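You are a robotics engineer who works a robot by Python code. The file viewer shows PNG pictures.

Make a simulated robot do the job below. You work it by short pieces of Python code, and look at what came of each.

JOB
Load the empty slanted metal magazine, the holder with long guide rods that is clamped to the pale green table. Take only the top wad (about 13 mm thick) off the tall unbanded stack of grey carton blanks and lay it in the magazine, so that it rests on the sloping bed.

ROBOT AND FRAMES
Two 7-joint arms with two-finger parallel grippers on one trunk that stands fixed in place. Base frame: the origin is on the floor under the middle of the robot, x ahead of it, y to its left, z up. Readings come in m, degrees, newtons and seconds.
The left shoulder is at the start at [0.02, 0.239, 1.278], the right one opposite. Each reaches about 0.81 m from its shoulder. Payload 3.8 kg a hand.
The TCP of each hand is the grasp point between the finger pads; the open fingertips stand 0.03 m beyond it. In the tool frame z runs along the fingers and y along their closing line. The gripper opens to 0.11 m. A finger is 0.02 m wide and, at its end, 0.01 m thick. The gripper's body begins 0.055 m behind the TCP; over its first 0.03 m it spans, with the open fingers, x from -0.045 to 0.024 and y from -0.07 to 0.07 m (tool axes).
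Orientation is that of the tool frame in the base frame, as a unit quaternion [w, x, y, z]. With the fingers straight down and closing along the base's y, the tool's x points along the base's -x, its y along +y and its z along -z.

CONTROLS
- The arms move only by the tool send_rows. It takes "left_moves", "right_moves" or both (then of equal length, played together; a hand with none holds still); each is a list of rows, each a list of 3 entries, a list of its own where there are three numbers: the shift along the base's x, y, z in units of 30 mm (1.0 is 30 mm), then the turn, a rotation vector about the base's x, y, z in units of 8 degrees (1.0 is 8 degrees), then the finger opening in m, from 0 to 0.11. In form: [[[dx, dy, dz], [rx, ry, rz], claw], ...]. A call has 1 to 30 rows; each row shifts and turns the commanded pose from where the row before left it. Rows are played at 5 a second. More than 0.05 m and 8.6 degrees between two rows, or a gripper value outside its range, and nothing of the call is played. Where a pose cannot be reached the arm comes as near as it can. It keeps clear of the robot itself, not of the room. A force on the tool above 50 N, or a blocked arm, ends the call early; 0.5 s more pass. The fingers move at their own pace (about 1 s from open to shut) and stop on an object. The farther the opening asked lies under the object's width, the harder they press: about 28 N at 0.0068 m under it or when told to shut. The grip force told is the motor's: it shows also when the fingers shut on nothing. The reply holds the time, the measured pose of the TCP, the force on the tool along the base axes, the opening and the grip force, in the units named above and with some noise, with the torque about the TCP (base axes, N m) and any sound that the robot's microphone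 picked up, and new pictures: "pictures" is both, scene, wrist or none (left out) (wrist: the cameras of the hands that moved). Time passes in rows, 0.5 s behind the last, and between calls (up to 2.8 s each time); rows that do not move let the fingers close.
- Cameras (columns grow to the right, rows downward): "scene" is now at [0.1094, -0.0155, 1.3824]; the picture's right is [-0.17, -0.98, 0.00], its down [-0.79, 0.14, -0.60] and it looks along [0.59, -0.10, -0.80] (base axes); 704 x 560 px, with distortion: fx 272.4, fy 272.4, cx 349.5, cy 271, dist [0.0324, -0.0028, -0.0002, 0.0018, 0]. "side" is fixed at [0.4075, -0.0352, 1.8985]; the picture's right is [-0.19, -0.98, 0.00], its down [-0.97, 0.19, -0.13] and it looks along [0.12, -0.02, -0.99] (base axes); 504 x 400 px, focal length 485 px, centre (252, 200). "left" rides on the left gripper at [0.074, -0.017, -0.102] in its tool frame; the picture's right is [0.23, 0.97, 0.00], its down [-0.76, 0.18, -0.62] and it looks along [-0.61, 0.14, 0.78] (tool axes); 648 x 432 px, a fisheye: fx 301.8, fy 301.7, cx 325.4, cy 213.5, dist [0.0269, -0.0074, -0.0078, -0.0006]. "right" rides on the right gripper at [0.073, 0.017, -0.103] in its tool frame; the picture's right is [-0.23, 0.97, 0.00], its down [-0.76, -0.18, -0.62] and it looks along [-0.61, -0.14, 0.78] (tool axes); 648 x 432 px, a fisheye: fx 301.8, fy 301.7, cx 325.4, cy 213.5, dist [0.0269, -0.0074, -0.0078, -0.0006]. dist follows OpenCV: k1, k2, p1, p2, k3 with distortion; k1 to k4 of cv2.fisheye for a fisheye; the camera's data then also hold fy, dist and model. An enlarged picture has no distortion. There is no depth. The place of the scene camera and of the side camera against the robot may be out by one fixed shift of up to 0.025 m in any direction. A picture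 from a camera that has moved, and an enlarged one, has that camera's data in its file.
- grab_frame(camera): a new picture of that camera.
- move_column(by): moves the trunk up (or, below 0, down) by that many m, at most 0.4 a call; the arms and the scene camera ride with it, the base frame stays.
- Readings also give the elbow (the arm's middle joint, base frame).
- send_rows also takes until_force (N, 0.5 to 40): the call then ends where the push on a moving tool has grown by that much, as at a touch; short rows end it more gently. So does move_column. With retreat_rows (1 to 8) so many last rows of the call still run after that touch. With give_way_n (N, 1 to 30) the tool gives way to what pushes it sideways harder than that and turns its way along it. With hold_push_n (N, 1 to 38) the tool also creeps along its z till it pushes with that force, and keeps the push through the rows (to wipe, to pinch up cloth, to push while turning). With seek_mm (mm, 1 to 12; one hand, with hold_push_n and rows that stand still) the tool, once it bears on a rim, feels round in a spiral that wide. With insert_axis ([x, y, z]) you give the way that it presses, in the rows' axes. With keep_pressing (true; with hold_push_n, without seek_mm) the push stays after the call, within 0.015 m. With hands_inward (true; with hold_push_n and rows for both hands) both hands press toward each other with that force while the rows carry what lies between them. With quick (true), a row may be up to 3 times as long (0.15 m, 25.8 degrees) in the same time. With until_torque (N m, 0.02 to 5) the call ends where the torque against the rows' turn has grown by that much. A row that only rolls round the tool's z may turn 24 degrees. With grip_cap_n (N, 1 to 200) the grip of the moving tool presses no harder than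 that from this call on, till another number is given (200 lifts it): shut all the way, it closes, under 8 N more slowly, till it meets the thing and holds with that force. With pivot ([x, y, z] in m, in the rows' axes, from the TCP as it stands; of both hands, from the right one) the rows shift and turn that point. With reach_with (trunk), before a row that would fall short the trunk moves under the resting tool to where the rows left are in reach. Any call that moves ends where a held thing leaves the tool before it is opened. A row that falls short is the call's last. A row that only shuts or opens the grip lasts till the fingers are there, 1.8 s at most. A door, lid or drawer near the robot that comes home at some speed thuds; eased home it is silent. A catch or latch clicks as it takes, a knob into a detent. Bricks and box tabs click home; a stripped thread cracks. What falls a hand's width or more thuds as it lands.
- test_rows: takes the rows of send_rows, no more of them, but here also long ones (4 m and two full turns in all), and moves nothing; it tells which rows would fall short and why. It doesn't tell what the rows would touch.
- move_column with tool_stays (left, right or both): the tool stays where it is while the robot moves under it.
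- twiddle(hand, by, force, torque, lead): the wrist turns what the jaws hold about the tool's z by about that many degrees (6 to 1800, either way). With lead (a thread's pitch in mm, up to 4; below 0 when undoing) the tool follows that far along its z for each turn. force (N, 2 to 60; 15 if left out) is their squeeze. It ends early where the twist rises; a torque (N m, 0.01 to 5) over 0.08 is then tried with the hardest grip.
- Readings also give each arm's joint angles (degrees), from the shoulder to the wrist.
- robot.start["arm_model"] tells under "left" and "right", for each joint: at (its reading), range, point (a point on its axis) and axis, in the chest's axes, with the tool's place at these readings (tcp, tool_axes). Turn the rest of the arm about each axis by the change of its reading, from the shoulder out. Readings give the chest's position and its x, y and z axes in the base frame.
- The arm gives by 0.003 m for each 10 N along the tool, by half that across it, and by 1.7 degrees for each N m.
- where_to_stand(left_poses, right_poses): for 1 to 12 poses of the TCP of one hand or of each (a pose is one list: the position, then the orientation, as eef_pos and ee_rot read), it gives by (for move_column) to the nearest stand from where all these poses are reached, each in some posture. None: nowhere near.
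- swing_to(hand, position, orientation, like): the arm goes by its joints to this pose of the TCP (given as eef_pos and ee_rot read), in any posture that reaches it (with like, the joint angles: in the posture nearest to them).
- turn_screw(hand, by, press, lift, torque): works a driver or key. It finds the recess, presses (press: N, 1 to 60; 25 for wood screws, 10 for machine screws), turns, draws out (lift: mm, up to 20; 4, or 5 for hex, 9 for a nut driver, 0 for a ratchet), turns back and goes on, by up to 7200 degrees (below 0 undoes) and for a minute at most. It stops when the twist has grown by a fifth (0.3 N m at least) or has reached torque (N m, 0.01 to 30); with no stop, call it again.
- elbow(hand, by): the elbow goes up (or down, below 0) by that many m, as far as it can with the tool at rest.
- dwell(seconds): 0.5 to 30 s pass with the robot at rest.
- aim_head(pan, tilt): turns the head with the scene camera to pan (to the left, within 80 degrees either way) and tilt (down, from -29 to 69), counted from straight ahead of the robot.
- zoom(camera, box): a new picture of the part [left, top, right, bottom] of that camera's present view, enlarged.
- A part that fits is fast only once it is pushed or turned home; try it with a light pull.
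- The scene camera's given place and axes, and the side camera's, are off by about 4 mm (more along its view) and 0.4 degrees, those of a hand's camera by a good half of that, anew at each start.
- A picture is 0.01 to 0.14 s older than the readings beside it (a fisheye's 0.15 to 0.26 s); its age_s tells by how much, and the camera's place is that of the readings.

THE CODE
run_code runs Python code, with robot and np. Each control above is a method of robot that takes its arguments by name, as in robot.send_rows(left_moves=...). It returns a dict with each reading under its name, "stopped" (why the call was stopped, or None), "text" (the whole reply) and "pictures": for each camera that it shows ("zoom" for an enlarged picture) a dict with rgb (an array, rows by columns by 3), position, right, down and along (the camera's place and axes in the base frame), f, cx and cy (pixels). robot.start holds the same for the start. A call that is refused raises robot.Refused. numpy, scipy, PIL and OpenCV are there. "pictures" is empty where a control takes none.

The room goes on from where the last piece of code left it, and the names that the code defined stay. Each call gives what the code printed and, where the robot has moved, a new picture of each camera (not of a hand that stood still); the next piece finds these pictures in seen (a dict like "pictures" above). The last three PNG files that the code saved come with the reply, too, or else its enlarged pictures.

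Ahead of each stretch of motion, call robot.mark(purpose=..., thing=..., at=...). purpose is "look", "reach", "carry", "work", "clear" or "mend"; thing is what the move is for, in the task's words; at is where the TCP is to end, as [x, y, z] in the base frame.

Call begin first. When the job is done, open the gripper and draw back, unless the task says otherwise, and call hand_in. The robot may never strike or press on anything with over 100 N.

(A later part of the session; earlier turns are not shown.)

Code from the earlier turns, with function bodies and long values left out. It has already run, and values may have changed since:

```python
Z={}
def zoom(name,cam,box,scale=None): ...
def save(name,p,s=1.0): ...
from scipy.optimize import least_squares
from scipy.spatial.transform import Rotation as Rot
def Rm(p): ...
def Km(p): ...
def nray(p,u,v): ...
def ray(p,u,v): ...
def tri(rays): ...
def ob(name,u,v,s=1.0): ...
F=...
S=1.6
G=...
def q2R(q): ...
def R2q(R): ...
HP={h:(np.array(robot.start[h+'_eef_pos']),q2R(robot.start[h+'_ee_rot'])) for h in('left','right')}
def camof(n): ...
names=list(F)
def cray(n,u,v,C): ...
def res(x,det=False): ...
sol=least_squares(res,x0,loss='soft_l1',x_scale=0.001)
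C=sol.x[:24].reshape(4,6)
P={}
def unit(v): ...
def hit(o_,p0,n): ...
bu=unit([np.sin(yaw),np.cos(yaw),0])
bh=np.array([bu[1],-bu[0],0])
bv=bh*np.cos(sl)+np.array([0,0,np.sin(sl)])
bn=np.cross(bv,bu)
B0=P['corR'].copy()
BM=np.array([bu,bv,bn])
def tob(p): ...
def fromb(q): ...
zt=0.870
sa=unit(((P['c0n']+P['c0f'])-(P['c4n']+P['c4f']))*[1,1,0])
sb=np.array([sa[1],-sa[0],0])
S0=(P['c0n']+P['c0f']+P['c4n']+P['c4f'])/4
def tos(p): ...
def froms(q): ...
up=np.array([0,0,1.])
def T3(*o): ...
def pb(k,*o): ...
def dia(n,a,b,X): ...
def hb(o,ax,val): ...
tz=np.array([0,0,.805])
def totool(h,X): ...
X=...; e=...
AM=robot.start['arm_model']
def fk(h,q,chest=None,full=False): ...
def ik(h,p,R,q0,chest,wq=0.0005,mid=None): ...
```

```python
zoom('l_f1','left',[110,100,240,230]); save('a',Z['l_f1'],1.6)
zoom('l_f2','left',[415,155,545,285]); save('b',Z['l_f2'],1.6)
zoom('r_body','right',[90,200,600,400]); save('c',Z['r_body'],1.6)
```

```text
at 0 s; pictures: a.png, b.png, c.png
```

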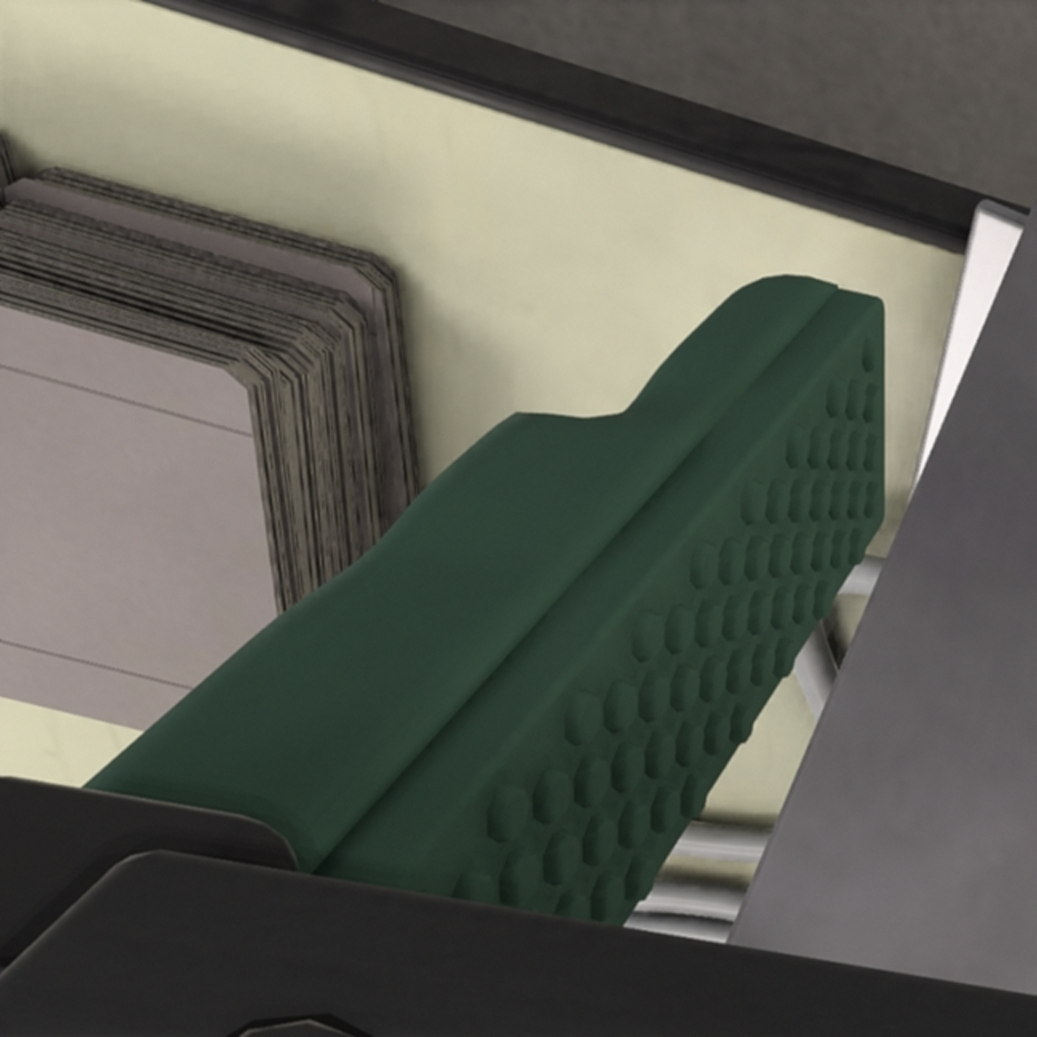

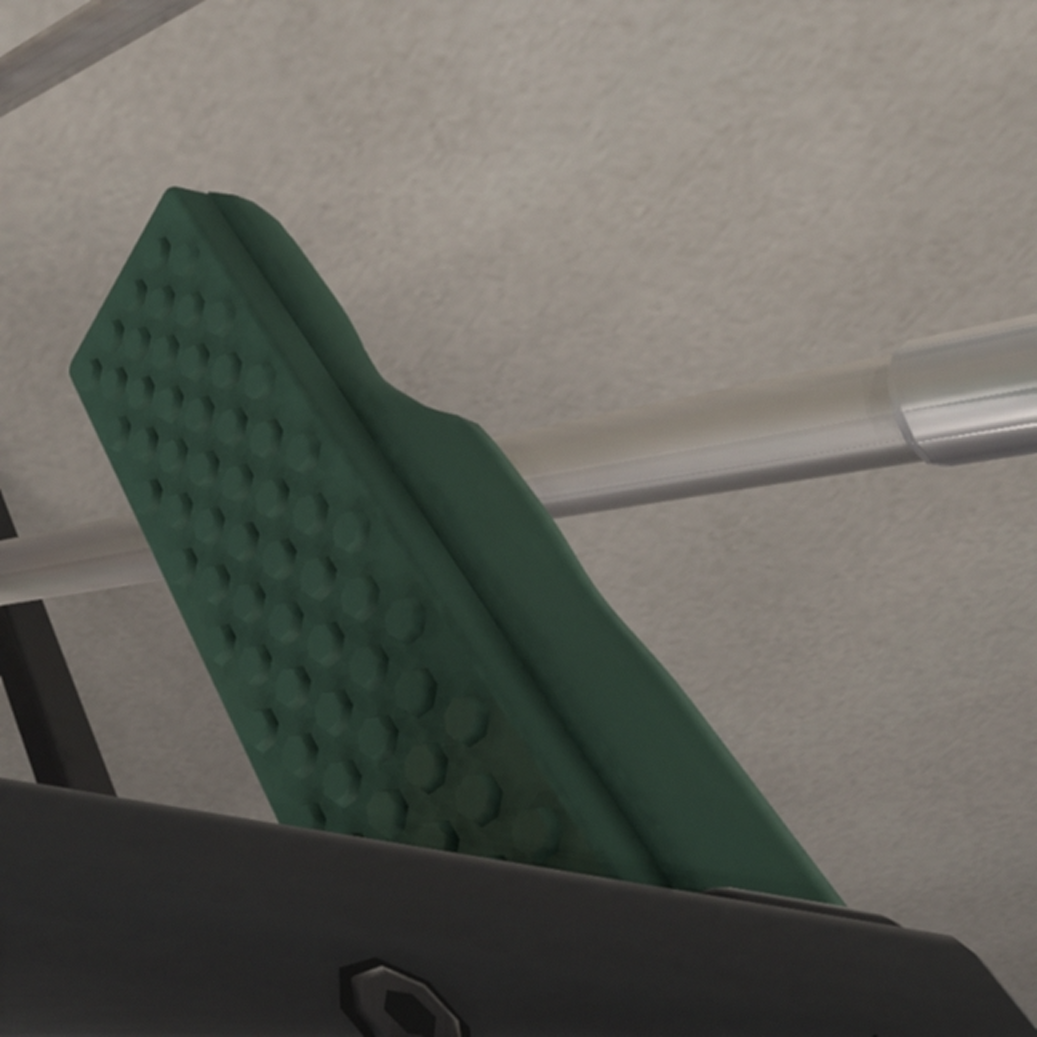

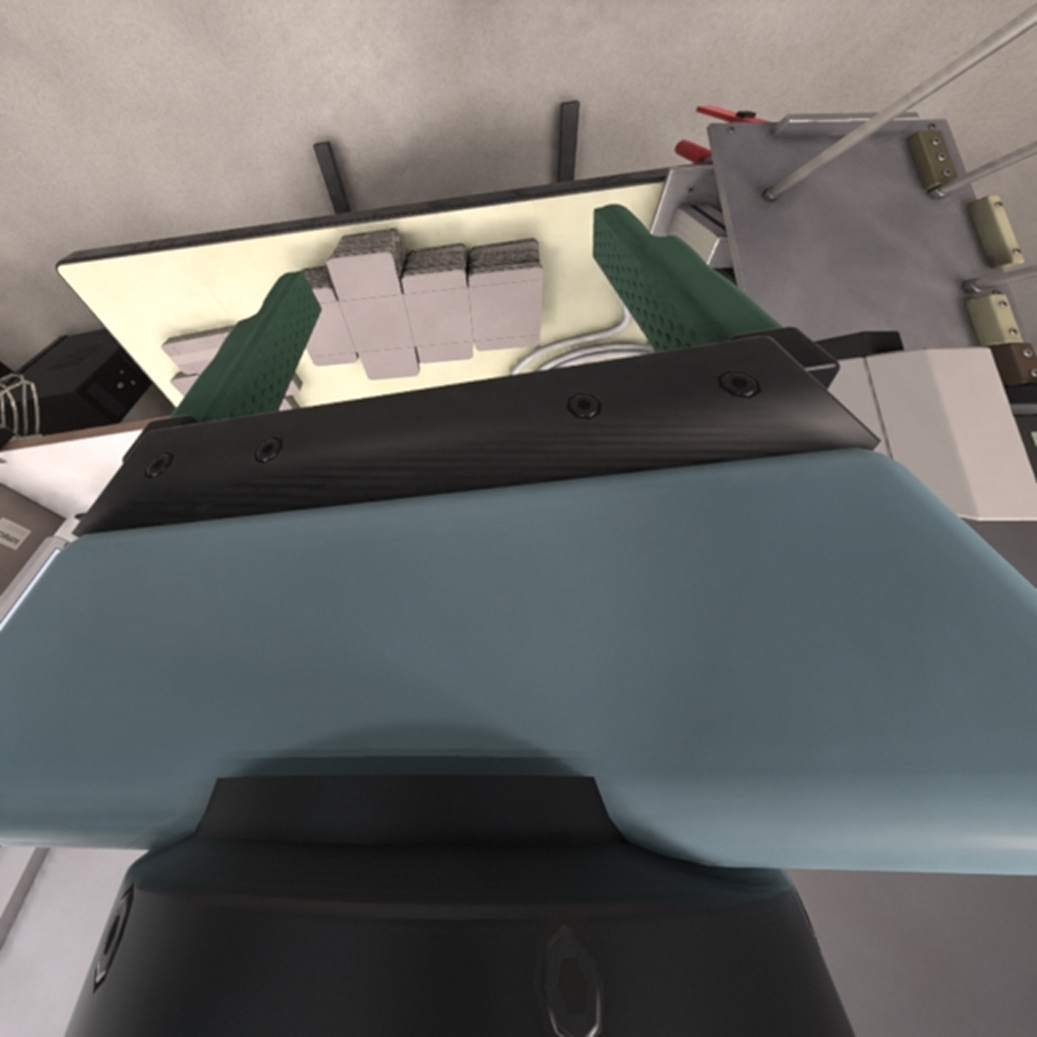

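```python
G[('right',0)][0]=ob('r_body',159,465,S);G[('right',1)][0]=ob('r_body',268,449,S);G[('right',2)][0]=ob('r_body',584,405,S);G[('right',3)][0]=ob('r_body',739,383,S)
TIP={('right',1,-1):[ob('r_f1',748,213,S),ob('s_rf',706,666,S)],('right',-1,-1):[ob('r_f1',852,414,S),ob('s_rf',661,613,S)],
('right',1,1):[ob('r_f2',141,269,S),ob('s_rf',167,727,S)],('right',-1,1):[ob('r_f2',134,480,S)],
('left',1,-1):[ob('l_f1',884,298,S),ob('s_lf',963,596,S)],('left',-1,-1):[ob('l_f1',885,524,S)],
('left',1,1):[ob('l_f2',170,184,S),ob('s_lf',440,654,S)],('left',-1,1):[ob('l_f2',68,370,S),ob('s_lf',462,598,S)]}
F['rodU2']=[ob('s_tips',137,236,S),ob('l_tips',743,880,S)]
F['rodL2']=[ob('s_tips',629,781,S),ob('l_tips',459,674,S),ob('t_tips',196,704,2)]
F['rodR2']=[ob('s_bed',333,835,S),ob('l_tips',121,360,S),ob('t_tips',718,743,2)]
F['rodR1']=[ob('s_bed',440,640,S),ob('l_tips',60,602,S),ob('t_tips',722,549,2)]
F['rodU1']=[ob('s_tips',492,207,S),ob('l_tips',452,936,S)]
F['rodL1']=[ob('s_tips',838,593,S),ob('l_tips',331,790,S)]
pre={(n,u,v):ray(Z[n],u,v) for o in list(F.values())+list(G.values())+list(TIP.values()) for n,u,v in o}
def res2(x,det=False):
    C=x[:24].reshape(4,6);com=x[24:27];g=x[27:34];dh=x[34:40].reshape(2,3);X=x[40:].reshape(-1,3);r=[]
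    RR=[Rot.from_rotvec(c[3:]).as_matrix() for c in C]
    def e(P,n,u,v):
        o,d=pre[(n,u,v)];i=camof(n);o=o+C[i,:3];d=RR[i]@d;w=P-o
        return np.cross(w/np.linalg.norm(w),d)/max(0.7/Z[n]['f'],0.0007)
    for k,P in zip(names,X):
        for o in F[k]: r+=list(e(P,*o))
    hp={h:HP[h][0]+dh[i] for i,h in enumerate(('left','right'))}
    for (h,i),oo in G.items():
        P=hp[h]+HP[h][1].apply([g[0],[-g[1],-g[2],g[2],g[1]][i],g[3]])
        for o in oo: r+=list(e(P,*o)*0.4)
    for (h,sx,sy),oo in TIP.items():
        P=hp[h]+HP[h][1].apply([sx*g[4],sy*g[5],g[6]])
        for o in oo:
            r+=list(e(P,*o)*0.3)
            if det: print(h,sx,sy,o[0],round(np.linalg.norm(e(P,*o)),1))
    r+=[(g[0]-.0245)/.001,(g[5]-.055)/.001,(g[6]-.03)/.003]
    r+=list(com/0.015)+list(dh.ravel()/0.0007)
    for i in(0,1): r+=list((C[i,:3]-com)/0.003)+list(C[i,3:]/np.radians(.3))
    for i in(2,3): r+=list(C[i,:3]/0.002)+list(C[i,3:]/np.radians(.2))
    return np.array(r)
x0=np.r_[sol.x[:31],0.01,0.055,0.03,np.zeros(6),sol.x[31:]]
sol2=least_squares(res2,x0,x_scale=0.001)
C=sol2.x[:24].reshape(4,6);print(C[:,:3]*1000,np.degrees(C[:,3:]),sol2.x[24:40]*1000,sol2.cost,len(sol2.fun));res2(sol2.x,True)
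Pold=dict(P)
for k in names:
    P[k],e=tri([cray(*o,C) for o in F[k]])
    if k in('c2n','c3n','c0f','rodR0','rodU2','corR','corTR'):print(k,P[k],(P[k]-Pold[k])*1000,e)
```

```text
[[ -9.1269  -6.5049   2.4159]
 [-13.4656  -4.9776   7.1309]
 [  6.9138  -2.761   -1.0145]
 [  2.6933  -1.1113  -0.2435]] [[ 0.0359 -0.1405 -0.0442]
 [ 0.2257  0.0854 -0.1608]
 [ 0.052  -0.0728  0.1087]
 [-0.1743  0.0114  0.0771]] [-11.0747  -5.6286   4.6798  24.0282  45.8543  25.1983 -66.9757   9.7862  55.9058  27.3729  -0.712    0.4402   0.0149  -0.4408   0.0464   0.1291] 37.732065778813066 501
right 1 -1 r_f1 1.3
right 1 -1 s_rf 1.5
right -1 -1 r_f1 1.6
right -1 -1 s_rf 1.2
right 1 1 r_f2 1.7
right 1 1 s_rf 2.2
right -1 1 r_f2 0.7
left 1 -1 l_f1 1.5
left 1 -1 s_lf 2.1
left -1 -1 l_f1 0.9
left 1 1 l_f2 1.2
left 1 1 s_lf 1.3
left -1 1 l_f2 1.1
left -1 1 s_lf 0.7
c2n [ 0.5968 -0.336   0.8703] [4.7602 0.5271 0.387 ] [0.5, 0.2, 0.2, 0.5]
c3n [ 0.5876 -0.4208  0.8715] [4.7723 0.6892 0.4981] [0.4, 0.2, 0.1, 0.3]
c0f [ 0.7035 -0.17    0.8705] [4.68   0.3885 0.311 ] [0.1, 0.1, 0.2]
rodR0 [0.5517 0.0641 0.8926] [ 4.7074  0.1521 -0.2003] [0.4, 0.5, 0.5, 0.3]
rodU2 [0.376  0.276  1.1869] [ 4.2354  0.6663 -1.26  ] [0.1, 0.1]
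corR [0.4925 0.0329 0.8198] [ 4.8376  0.1    -0.2112] [0.8, 0.4, 0.5, 0.8]
corTR [ 0.7276 -0.0178  1.1196] [4.2633 0.3477 0.0623] [0.1, 0.1]
at 0 s; pictures: none, as the robot has not moved
```

```python
def frames():
    global bu,bv,bn,bh,B0,BM,S0,sa,sb,zt
    yaw=np.arctan2(*((P['corL']+P['scrL']-P['corR']-P['scrR'])[:2]))
    bu=unit([np.sin(yaw),np.cos(yaw),0]);bh=np.array([bu[1],-bu[0],0])
    w=P['corTR']-P['corR'];sl=np.arctan2(w[2],w@bh)+np.radians(0.15)
    bv=bh*np.cos(sl)+np.array([0,0,np.sin(sl)]);bn=np.cross(bv,bu);B0=P['corR'].copy();BM=np.array([bu,bv,bn])
    zt=np.mean([P[k][2] for k in names if k[0]=='c' and k[1].isdigit()])
    sa=unit(((P['c0n']+P['c0f'])-(P['c4n']+P['c4f']))*[1,1,0]);sb=np.array([sa[1],-sa[0],0])
    S0=(P['c0n']+P['c0f']+P['c4n']+P['c4f'])/4;S0[2]=zt
    print(np.degrees([yaw,sl]),S0)
frames()
for k in names:
    if k.startswith('rod') or k.startswith('scr') or k.startswith('ledge'): print(k,(tob(P[k])*1000).round(1))
# wad frame: x=b, y=a, z=up, origin centre of top face
Rw0=Rot.from_matrix(np.array([sb,sa,up]).T)
def Rz(d): return Rot.from_euler('z',d,degrees=True)
def mk(x,y,z): return Rot.from_matrix(np.array([x,y,z]).T)
def W(a,b,z=0): return np.array([b,a,z])
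TH=120
Rw1=Rz(-TH)*Rw0; pw1=froms([-.082,-.054,0])-Rw1.apply(W(-.006,.001))
g1=(W(-.054,-.087,.019),mk([-1,0,0],[0,1,0],[0,0,-1]))
def pinch(sg,psi=17,a=-.033,b=.083):
    z=W(np.sin(np.radians(psi)),-np.cos(np.radians(psi)));y=np.array([0,0,sg]);return W(a,b,-.0065),mk(np.cross(y,z),y,z)
RwB=mk(-bu,bv,bn)
def wadB(n,u=.125,v=.188): return fromb([u,v,n+.013]),RwB
def comp(A,g): return A[0]+A[1].apply(g[0]),A[1]*g[1]
def interp(A,B,t): return A[0]*(1-t)+B[0]*t,Rot.from_rotvec((B[1]*A[1].inv()).as_rotvec()*t)*A[1]
for ch in (1.18,1.10):
  for sg in (1,-1):
    g2=pinch(sg)
    pre2=comp((pw1,Rw1),g2);pre2=(pre2[0]-pre2[1].apply([0,0,.08]),pre2[1])
    keys=[('g1',comp((S0,Rw0),g1)),('g1mid',comp(interp((S0,Rw0),(pw1,Rw1),.5),g1)),('g1e',comp((pw1,Rw1),g1)),('pre',pre2),('g2',comp((pw1,Rw1),g2)),('side',comp(wadB(.37,u=-.08),g2)),('entry',comp(wadB(.37),g2)),('end',comp(wadB(.015),g2))]
    q=np.array(AM['right']['at']);A=fk('right',q,ch);print('chest',ch,'sg',sg)
    for nm,B in keys:
        for t in np.linspace(0,1,7)[1:]:
            q,e1,e2=ik('right',*interp(A,B,t),q,ch,wq=0.002)
        A=B;print('  ',nm,B[0].round(3),q.round(0),round(e1,1),round(e2,1),fk('right',q,ch,True)[2][3].round(2))
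```

```text
[12.1223 51.4155] [ 0.6422 -0.33    0.8704]
rodR0 [42.9 88.9  5.3]
rodL0 [206.9  89.6   6.4]
rodU0 [210.  187.5   5.8]
scrR [19.5 10.1  3.6]
scrL [228.6  10.6   3.5]
scrT [129.3 372.8   4.9]
rodR1 [ 43.4  87.5 248.4]
rodL1 [207.2  88.6 234.9]
rodR2 [ 38.9  67.5 309.3]
rodL2 [211.5  61.3 293.9]
rodU1 [211.3 186.3 297.6]
rodU2 [213.3 184.1 357.9]
ledgeR [60.7 18.4 24.3]
ledgeL [187.3  18.6  23.8]
chest 1.18 sg 1
   g1 [ 0.55  -0.375  0.889] [  76.   45.  -83.   65.  -98.   83. -155.] 0.0 0.0 [ 0.26 -0.45  1.12]
   g1mid [ 0.529 -0.312  0.889] [  74.   44.  -81.   77. -101.   85.  -82.] 0.0 0.0 [ 0.26 -0.44  1.11]
   g1e [ 0.593 -0.307  0.889] [  75.   31.  -79.   51. -102.   85.  -34.] 0.0 0.0 [ 0.3  -0.38  1.11]
   pre [ 0.446 -0.505  0.864] [  41.   71.  -90.   61. -139.  -66.  -54.] 0.0 0.0 [ 0.11 -0.53  1.08]
   g2 [ 0.51  -0.457  0.864] [  47.   64.  -89.   59. -140.  -58.  -53.] 0.0 0.0 [ 0.14 -0.52  1.06]
   side [ 0.265 -0.085  1.176] [ 123.   61. -145.  142.  -98.  -43. -144.] 57.0 6.9 [ 0.18 -0.51  1.25]
   entry [0.308 0.115 1.176] [ 129.    2. -132.  136.  -36.  -78. -167.] 0.0 0.0 [ 0.28 -0.23  1.37]
   end [0.579 0.057 0.954] [  84.    3. -145.   59.  -84.  -65. -124.] 0.0 0.0 [ 0.34 -0.24  1.12]
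chest 1.18 sg -1
   g1 [ 0.55  -0.375  0.889] [  76.   45.  -83.   65.  -98.   83. -155.] 0.0 0.0 [ 0.26 -0.45  1.12]
   g1mid [ 0.529 -0.312  0.889] [  74.   44.  -81.   77. -101.   85.  -82.] 0.0 0.0 [ 0.26 -0.44  1.11]
   g1e [ 0.593 -0.307  0.889] [  75.   31.  -79.   51. -102.   85.  -34.] 0.0 0.0 [ 0.3  -0.38  1.11]
   pre [ 0.446 -0.505  0.864] [  3.  60. -20.  60.  -3.  60. -33.] 0.0 0.0 [ 0.06 -0.51  1.01]
   g2 [ 0.51  -0.457  0.864] [ 16.  54. -27.  59.  -9.  53. -29.] 0.0 0.0 [ 0.1  -0.49  0.99]
   side [ 0.265 -0.085  1.176] [ 29.  64. -40. 142.  -4.   9. -65.] 57.0 6.9 [ 0.12 -0.52  1.05]
   entry [0.308 0.115 1.176] [ 47.  17. -64. 136.   0. -38. -90.] 0.0 0.0 [ 0.26 -0.31  0.97]
   end [0.579 0.057 0.954] [ 49.  13. -65.  59.  -0.  35. -90.] 0.0 0.0 [ 0.27 -0.28  0.98]
chest 1.1 sg 1
   g1 [ 0.55  -0.375  0.889] [  83.   47.  -81.   68.  -96.   92. -153.] 0.0 0.0 [ 0.26 -0.45  1.07]
   g1mid [ 0.529 -0.312  0.889] [ 81.  46. -80.  80. -97.  93. -81.] 0.0 0.0 [ 0.26 -0.45  1.07]
   g1e [ 0.593 -0.307  0.889] [ 83.  33. -78.  56. -99.  93. -32.] 0.0 0.0 [ 0.31 -0.39  1.07]
   pre [ 0.446 -0.505  0.864] [  44.   83.  -84.   76. -143.  -58.  -49.] 0.0 0.0 [ 0.07 -0.56  1.05]
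   g2 [ 0.51  -0.457  0.864] [  49.   74.  -82.   75. -146.  -48.  -47.] 0.0 0.0 [ 0.11 -0.54  1.03]
   side [ 0.265 -0.085  1.176] [ 149.   63. -145.  142.  -93.  -31. -124.] 60.1 7.1 [ 0.13 -0.52  1.23]
   entry [0.308 0.115 1.176] [ 145.    7. -128.  137.  -28.  -68. -157.] 0.0 0.0 [ 0.22 -0.26  1.35]
   end [0.579 0.057 0.954] [  97.    6. -145.   72.  -79.  -62. -125.] 0.0 0.0 [ 0.34 -0.26  1.12]
chest 1.1 sg -1
   g1 [ 0.55  -0.375  0.889] [  83.   47.  -81.   68.  -96.   92. -153.] 0.0 0.0 [ 0.26 -0.45  1.07]
   g1mid [ 0.529 -0.312  0.889] [ 81.  46. -80.  80. -97.  93. -81.] 0.0 0.0 [ 0.26 -0.45  1.07]
   g1e [ 0.593 -0.307  0.889] [ 83.  33. -78.  56. -99.  93. -32.] 0.0 0.0 [ 0.31 -0.39  1.07]
   pre [ 0.446 -0.505  0.864] [  9.  80. -41.  76.  25.  54. -43.] 0.0 0.0 [ 0.05 -0.55  1.03]
   g2 [ 0.51  -0.457  0.864] [ 23.  70. -44.  75.  14.  44. -35.] 0.0 0.0 [ 0.09 -0.54  0.99]
   side [ 0.265 -0.085  1.176] [ 74.  71. -61. 142.   6.   4. -49.] 60.0 7.1 [ 0.15 -0.54  1.08]
   entry [0.308 0.115 1.176] [ 78.  21. -73. 137.  -1. -46. -61.] 0.0 0.0 [ 0.33 -0.33  1.05]
   end [0.579 0.057 0.954] [ 51.  16. -58.  72. -16.  25. -71.] 0.0 0.0 [ 0.28 -0.3   0.91]
at 0 s; pictures: none, as the robot has not moved
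```

```python
from scipy.interpolate import CubicSpline, PchipInterpolator
from scipy.spatial.transform import RotationSpline
pb('mount top',ob('s_bed',922,420,S),ob('r_f2',692,399,S));pb('mount foot',ob('s_bed',912,490,S),ob('r_f2',510,257,S))
print('mount far top',hb(ob('s_bed',888,255,S),0,-0.02))
def dense(keys,N=400):
    d=[0]
    for A,B in zip(keys,keys[1:]): d.append(d[-1]+max(1e-4,np.hypot(np.linalg.norm(B[0]-A[0]),(B[1]*A[1].inv()).magnitude()*0.2)))
    t=np.linspace(0,d[-1],N)
    if len(keys)==2: return [interp(keys[0],keys[1],s/d[-1]) for s in t]
    pp=PchipInterpolator(d,np.array([k[0] for k in keys]))(t)
    qs=[keys[0][1].as_quat()]
    for k in keys[1:]:
        q=k[1].as_quat();qs.append(q if q@qs[-1]>0 else -q)
    RR=Rot.from_quat(PchipInterpolator(d,np.array(qs))(t))
    return [(pp[i],RR[i]) for i in range(N)]
def timed(path,step=.035,ang=7,n=None,ramp=2.5):
    c=np.r_[0,np.cumsum([max(np.linalg.norm(B[0]-A[0])/step,np.degrees((B[1]*A[1].inv()).magnitude())/ang,1e-9) for A,B in zip(path,path[1:])])]
    def prof(n):
        k=np.arange(n)+.5;return np.minimum(1,np.minimum(k,n-k)/ramp+.1)
    if n is None:
        n=1
        while prof(n).sum()<c[-1]: n+=1
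    s=np.cumsum(prof(n));s=s/s[-1]*c[-1];out=[]
    for x in s:
        i=min(np.searchsorted(c,x),len(c)-1);i=max(i,1);out.append(interp(path[i-1],path[i],min(1,(x-c[i-1])/(c[i]-c[i-1]))))
    return out
def rows(A,poses,op):
    op=np.broadcast_to(op,len(poses));out=[]
    for B,o in zip(poses,op):
        out.append([((B[0]-A[0])/.03).tolist(),(np.degrees((B[1]*A[1].inv()).as_rotvec())/8).tolist(),float(o)]);A=B
    return out
def meas(r,h): return np.array(r[h+'_eef_pos']),q2R(r[h+'_ee_rot'])
def show(r): print(r['text'])
Rd=q2R([0,0,1,0])
CMD={'left':(np.array([.4283,.1337,1.1753]),Rd),'right':(np.array([.4209,-.2436,1.168]),Rd)}
DROP=0.13
G1=comp((S0,Rw0),g1);print(G1[0])
RL=Rot.from_euler('x',-50,degrees=True)*Rd
Lk=[CMD['left'],(np.array([.435,.17,1.235]),Rd),(np.array([.435,.30,1.275]),Rot.from_euler('x',-22,degrees=True)*Rd),(np.array([.42,.46,1.23]),RL)]
Rk=[CMD['right'],(G1[0]+[0,0,DROP+.045],G1[1])]
Lp=timed(dense(Lk),step=.04);n=len(Lp);Rp=timed(dense(Rk),n=n)
for p_,R_ in Lp: print(p_,[(p_+R_.apply([0,s*.065,.03])).round(3) for s in(1,-1)])
Lr=rows(CMD['left'],Lp,.11);Rr=rows(CMD['right'],Rp,np.linspace(.11,.104,n))
print(n,robot.test_rows(left_moves=Lr,right_moves=Rr)['text'])
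```

```text
mount top [0.5707 0.0108 0.8925] [ -5.2 107.4 -18. ] [18.0, 18.0]
mount foot [0.5808 0.0154 0.8176] [  1.4  54.4 -71.8] [0.2, 0.2]
mount far top [-20.  156.2  69.7]
[ 0.5501 -0.3748  0.8894]
[0.4296 0.1381 1.1859] [array([0.43 , 0.203, 1.156]), array([0.43 , 0.073, 1.156])]
[0.4327 0.1499 1.2101] [array([0.433, 0.215, 1.18 ]), array([0.433, 0.085, 1.18 ])]
[0.435  0.1753 1.2384] [array([0.435, 0.24 , 1.208]), array([0.435, 0.11 , 1.209])]
[0.435  0.2098 1.2557] [array([0.435, 0.272, 1.221]), array([0.435, 0.143, 1.231])]
[0.435  0.2444 1.2671] [array([0.435, 0.302, 1.225]), array([0.435, 0.175, 1.25 ])]
[0.435  0.2773 1.2735] [array([0.435, 0.33 , 1.225]), array([0.435, 0.206, 1.265])]
[0.4348 0.3145 1.2747] [array([0.435, 0.361, 1.22 ]), array([0.435, 0.243, 1.274])]
[0.4329 0.3529 1.2706] [array([0.433, 0.393, 1.211]), array([0.433, 0.282, 1.278])]
[0.4293 0.3903 1.2617] [array([0.429, 0.424, 1.198]), array([0.429, 0.32 , 1.278])]
[0.4248 0.4261 1.248 ] [array([0.425, 0.452, 1.181]), array([0.425, 0.359, 1.271])]
[0.4214 0.4501 1.2358] [array([0.421, 0.471, 1.167]), array([0.421, 0.384, 1.264])]
[0.42 0.46 1.23] [array([0.42 , 0.479, 1.161]), array([0.42 , 0.395, 1.261])]
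12 every row is in reach
at 0 s; pictures: scene, side
```

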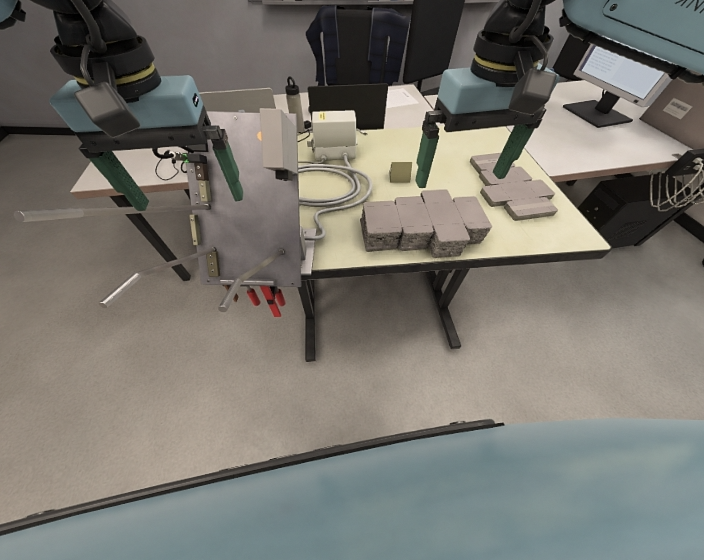

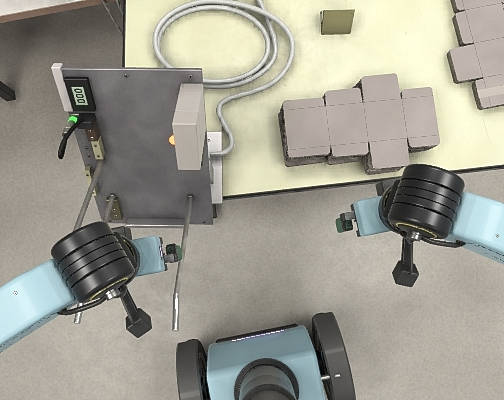

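```python
robot.mark(purpose='reach',thing='top wad of carton blanks',at=G1[0].tolist())
r=robot.send_rows(left_moves=Lr,right_moves=Rr);show(r)
CMD['left']=Lp[-1];CMD['right']=Rp[-1];print(CMD['left'][0],CMD['right'][0])
```

```text
time_s: 3.2
left_eef_pos: [0.4203, 0.4604, 1.2314]
left_ee_rot: [0.0, -0.001, 0.906, -0.423]
left_wrist_force: [0.5, 0.4, -1.3]
left_torque: [0.0, 0.01, 0.0]
left_opening: 0.1102
left_finger_force: 0.1
left_joint angles: [87.2, 73.6, -70.1, 67.6, -45.5, 105.2, -172.3]
left_elbow: [0.1353, 0.5392, 1.2776]
right_eef_pos: [0.5499, -0.3754, 1.0634]
right_ee_rot: [-0.001, 0.052, 0.999, -0.001]
right_wrist_force: [0.2, 0.2, 0.1]
right_torque: [0.02, -0.05, 0.01]
right_opening: 0.1043
right_finger_force: 0.0
right_joint angles: [82.7, 46.7, -80.7, 68.0, -96.2, 91.9, -153.3]
right_elbow: [0.2621, -0.4487, 1.2489]
left joints allow a turn about the tool's z of: [0.0, -350.0]
right joints allow a turn about the tool's z of: [320.0, -10.0]
trunk travel left (down, up): [-0.375, 0.195]
chest position: [0.0008, 0.0001, 1.2726]
chest axes: [[1.0, 0.0, -0.0001], [0.0, 1.0, -0.0001], [0.0001, 0.0001, 1.0]]
head pan, tilt: [-9.9, 53.1]
[0.42 0.46 1.23] [ 0.5501 -0.3748  1.0644]
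at 3 s; pictures: scene, right, left, side
```

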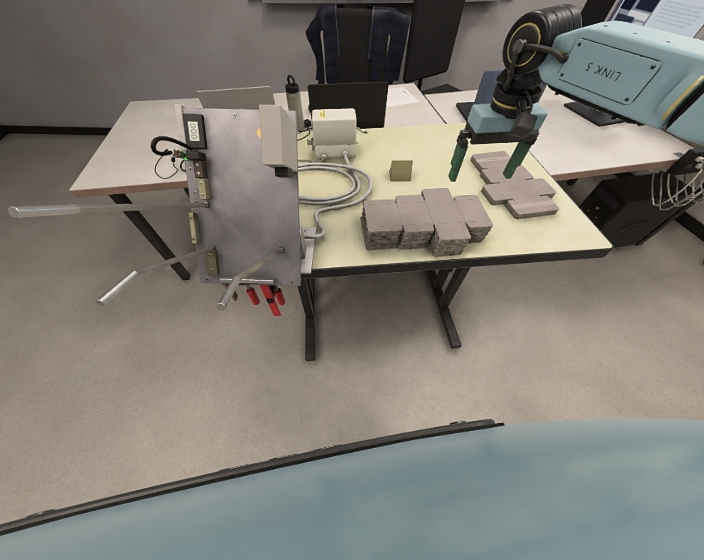

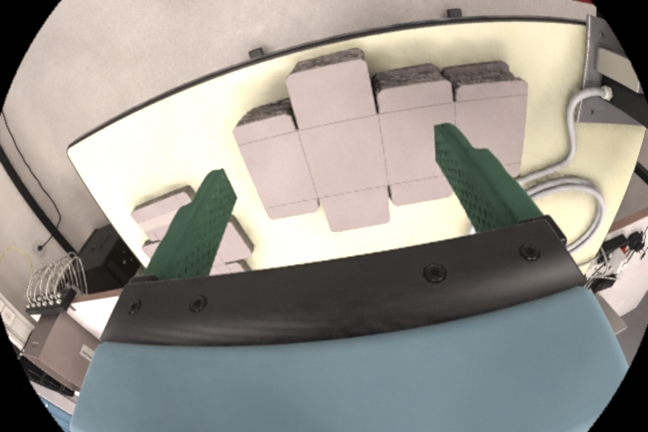

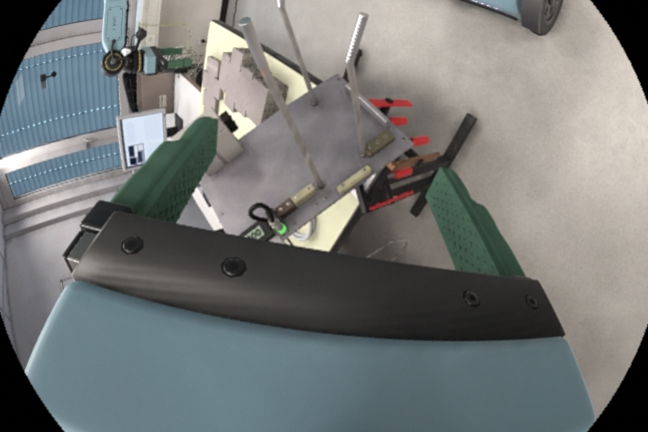

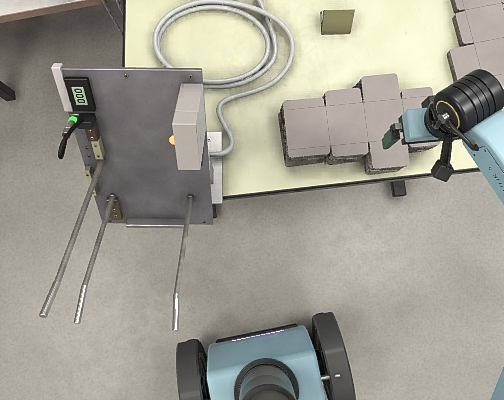

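```python
R1=r
zoom('r2_stack','right',[225,30,545,250]); save('a',Z['r2_stack'],1.6)
zoom('l2_mag','left',[210,0,430,240]); save('b',Z['l2_mag'],1.6)
zoom('t2_rods','side',[25,140,245,340]); save('c',Z['t2_rods'],2)
```

```text
at 3 s; pictures: a.png, b.png, c.png
```

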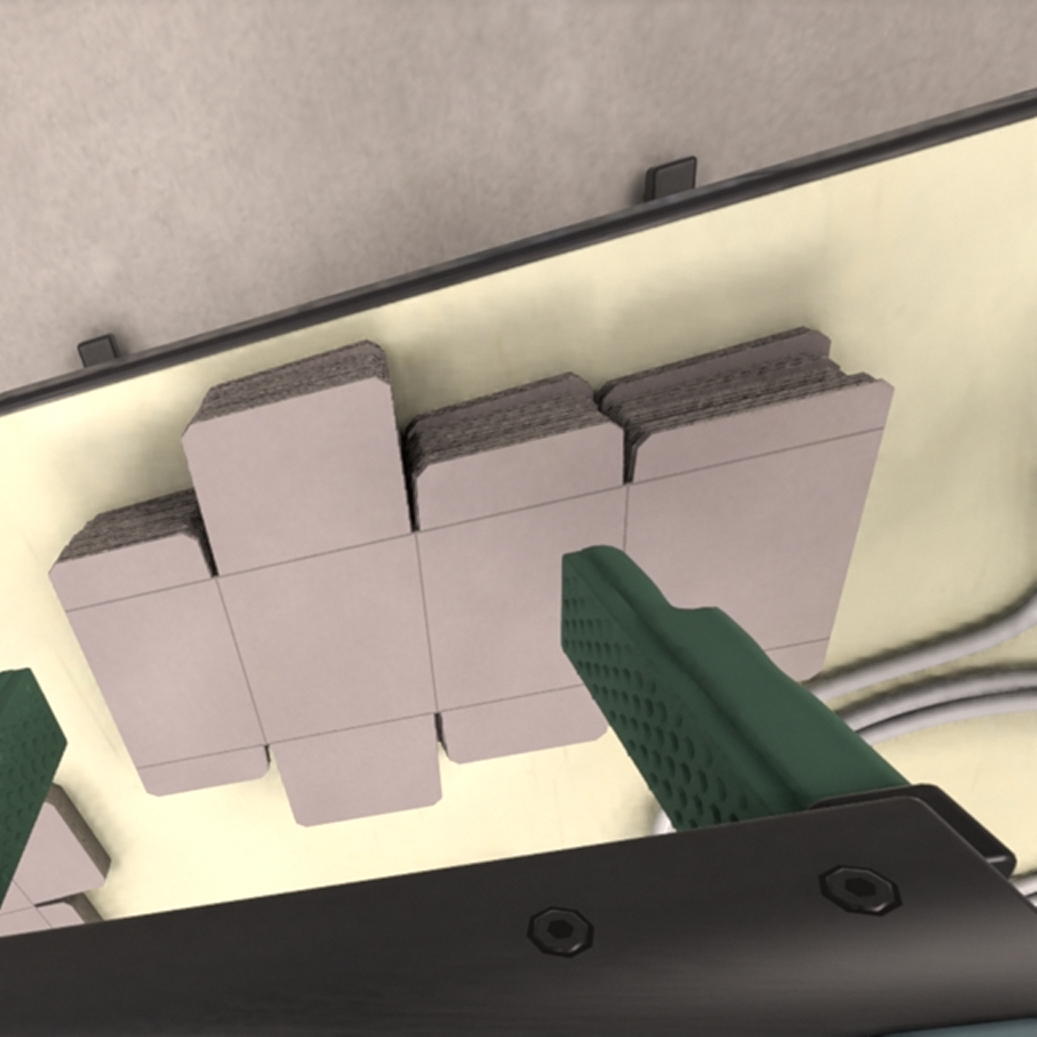

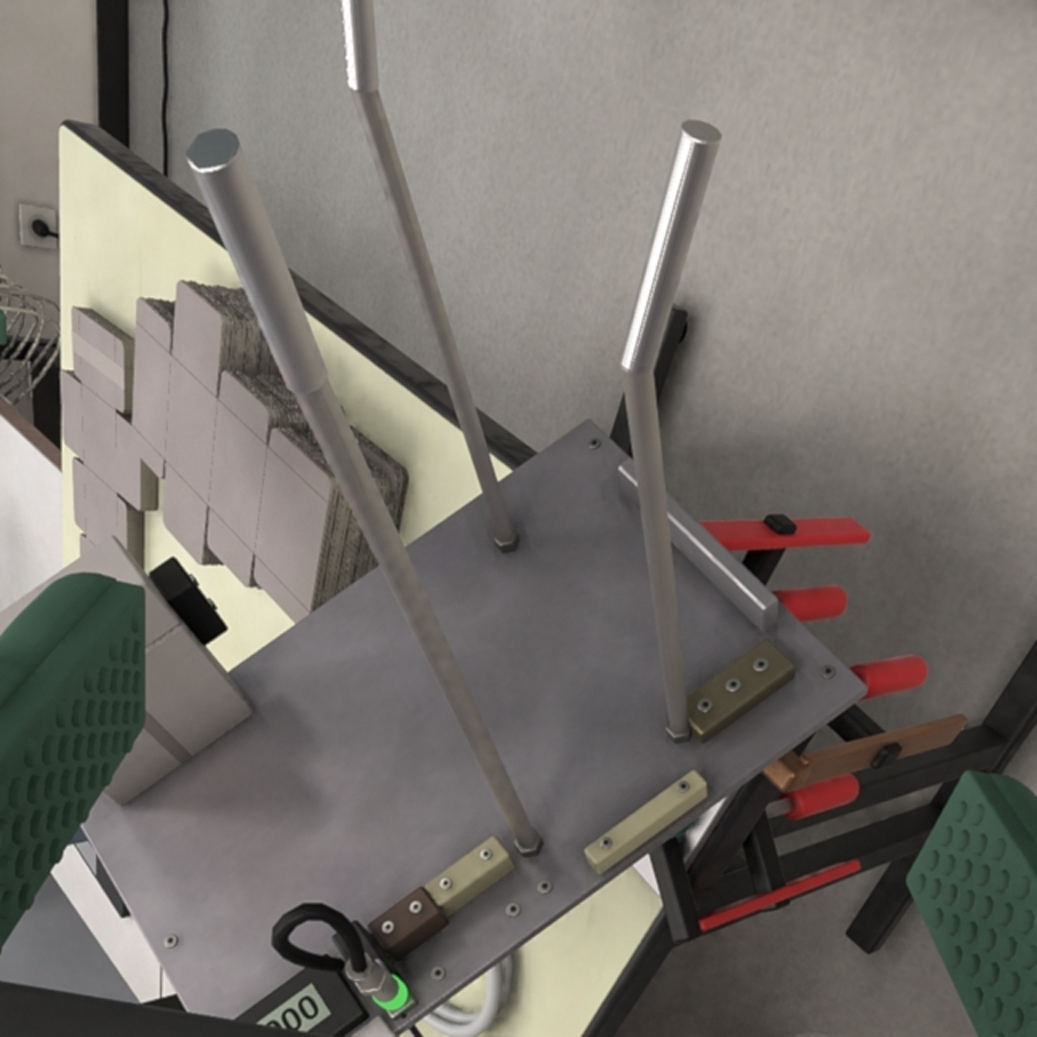

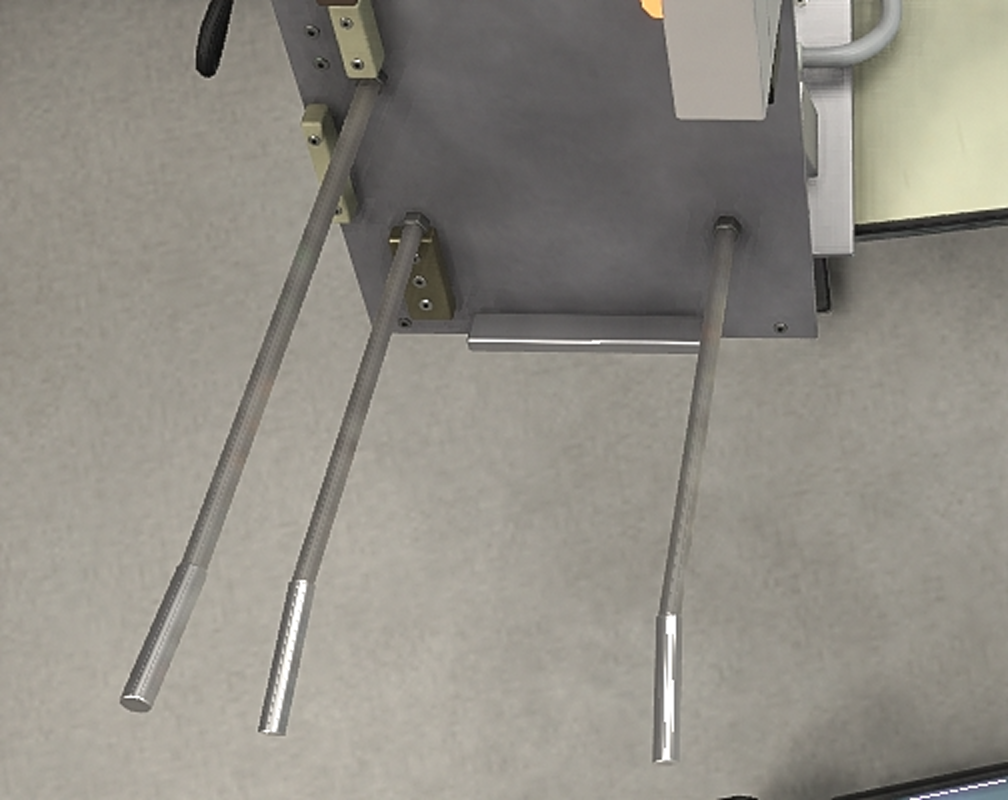

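```python
r=robot.move_column(by=-DROP);show(r);R2=r
for h in CMD: CMD[h]=(CMD[h][0]-[0,0,DROP],CMD[h][1])
zoom('r3_stack','right',[170,0,490,240]); save('a',Z['r3_stack'],1.6)
zoom('l3_mag','left',[190,0,430,240]); save('b',Z['l3_mag'],1.6)
zoom('s3_stack','scene',[360,110,560,240]); save('c',Z['s3_stack'],1.6)
```

```text
time_s: 5.3
left_eef_pos: [0.4203, 0.4598, 1.1008]
left_ee_rot: [0.0, 0.0, 0.906, -0.423]
left_wrist_force: [-0.2, 0.3, 0.3]
left_torque: [-0.05, 0.01, 0.0]
left_opening: 0.1102
left_finger_force: 0.1
left_joint angles: [88.8, 73.5, -71.9, 67.3, -45.1, 105.2, -172.4]
left_elbow: [0.1395, 0.5416, 1.1481]
right_eef_pos: [0.5494, -0.376, 0.9337]
right_ee_rot: [-0.001, 0.052, 0.999, -0.001]
right_wrist_force: [-0.3, 0.6, 0.2]
right_torque: [0.01, 0.04, 0.0]
right_opening: 0.1043
right_finger_force: 0.0
right_joint angles: [83.4, 46.7, -81.4, 68.1, -95.7, 91.9, -153.2]
right_elbow: [0.263, -0.4553, 1.1154]
trunk travel left (down, up): [-0.239, 0.331]
chest position: [-0.0004, 0.0002, 1.1407]
chest axes: [[1.0, 0.0, 0.0002], [0.0, 1.0, 0.0], [-0.0002, 0.0, 1.0]]
head pan, tilt: [-9.9, 53.1]
at 5 s; pictures: scene, right, left, side, a.png, b.png, c.png
```

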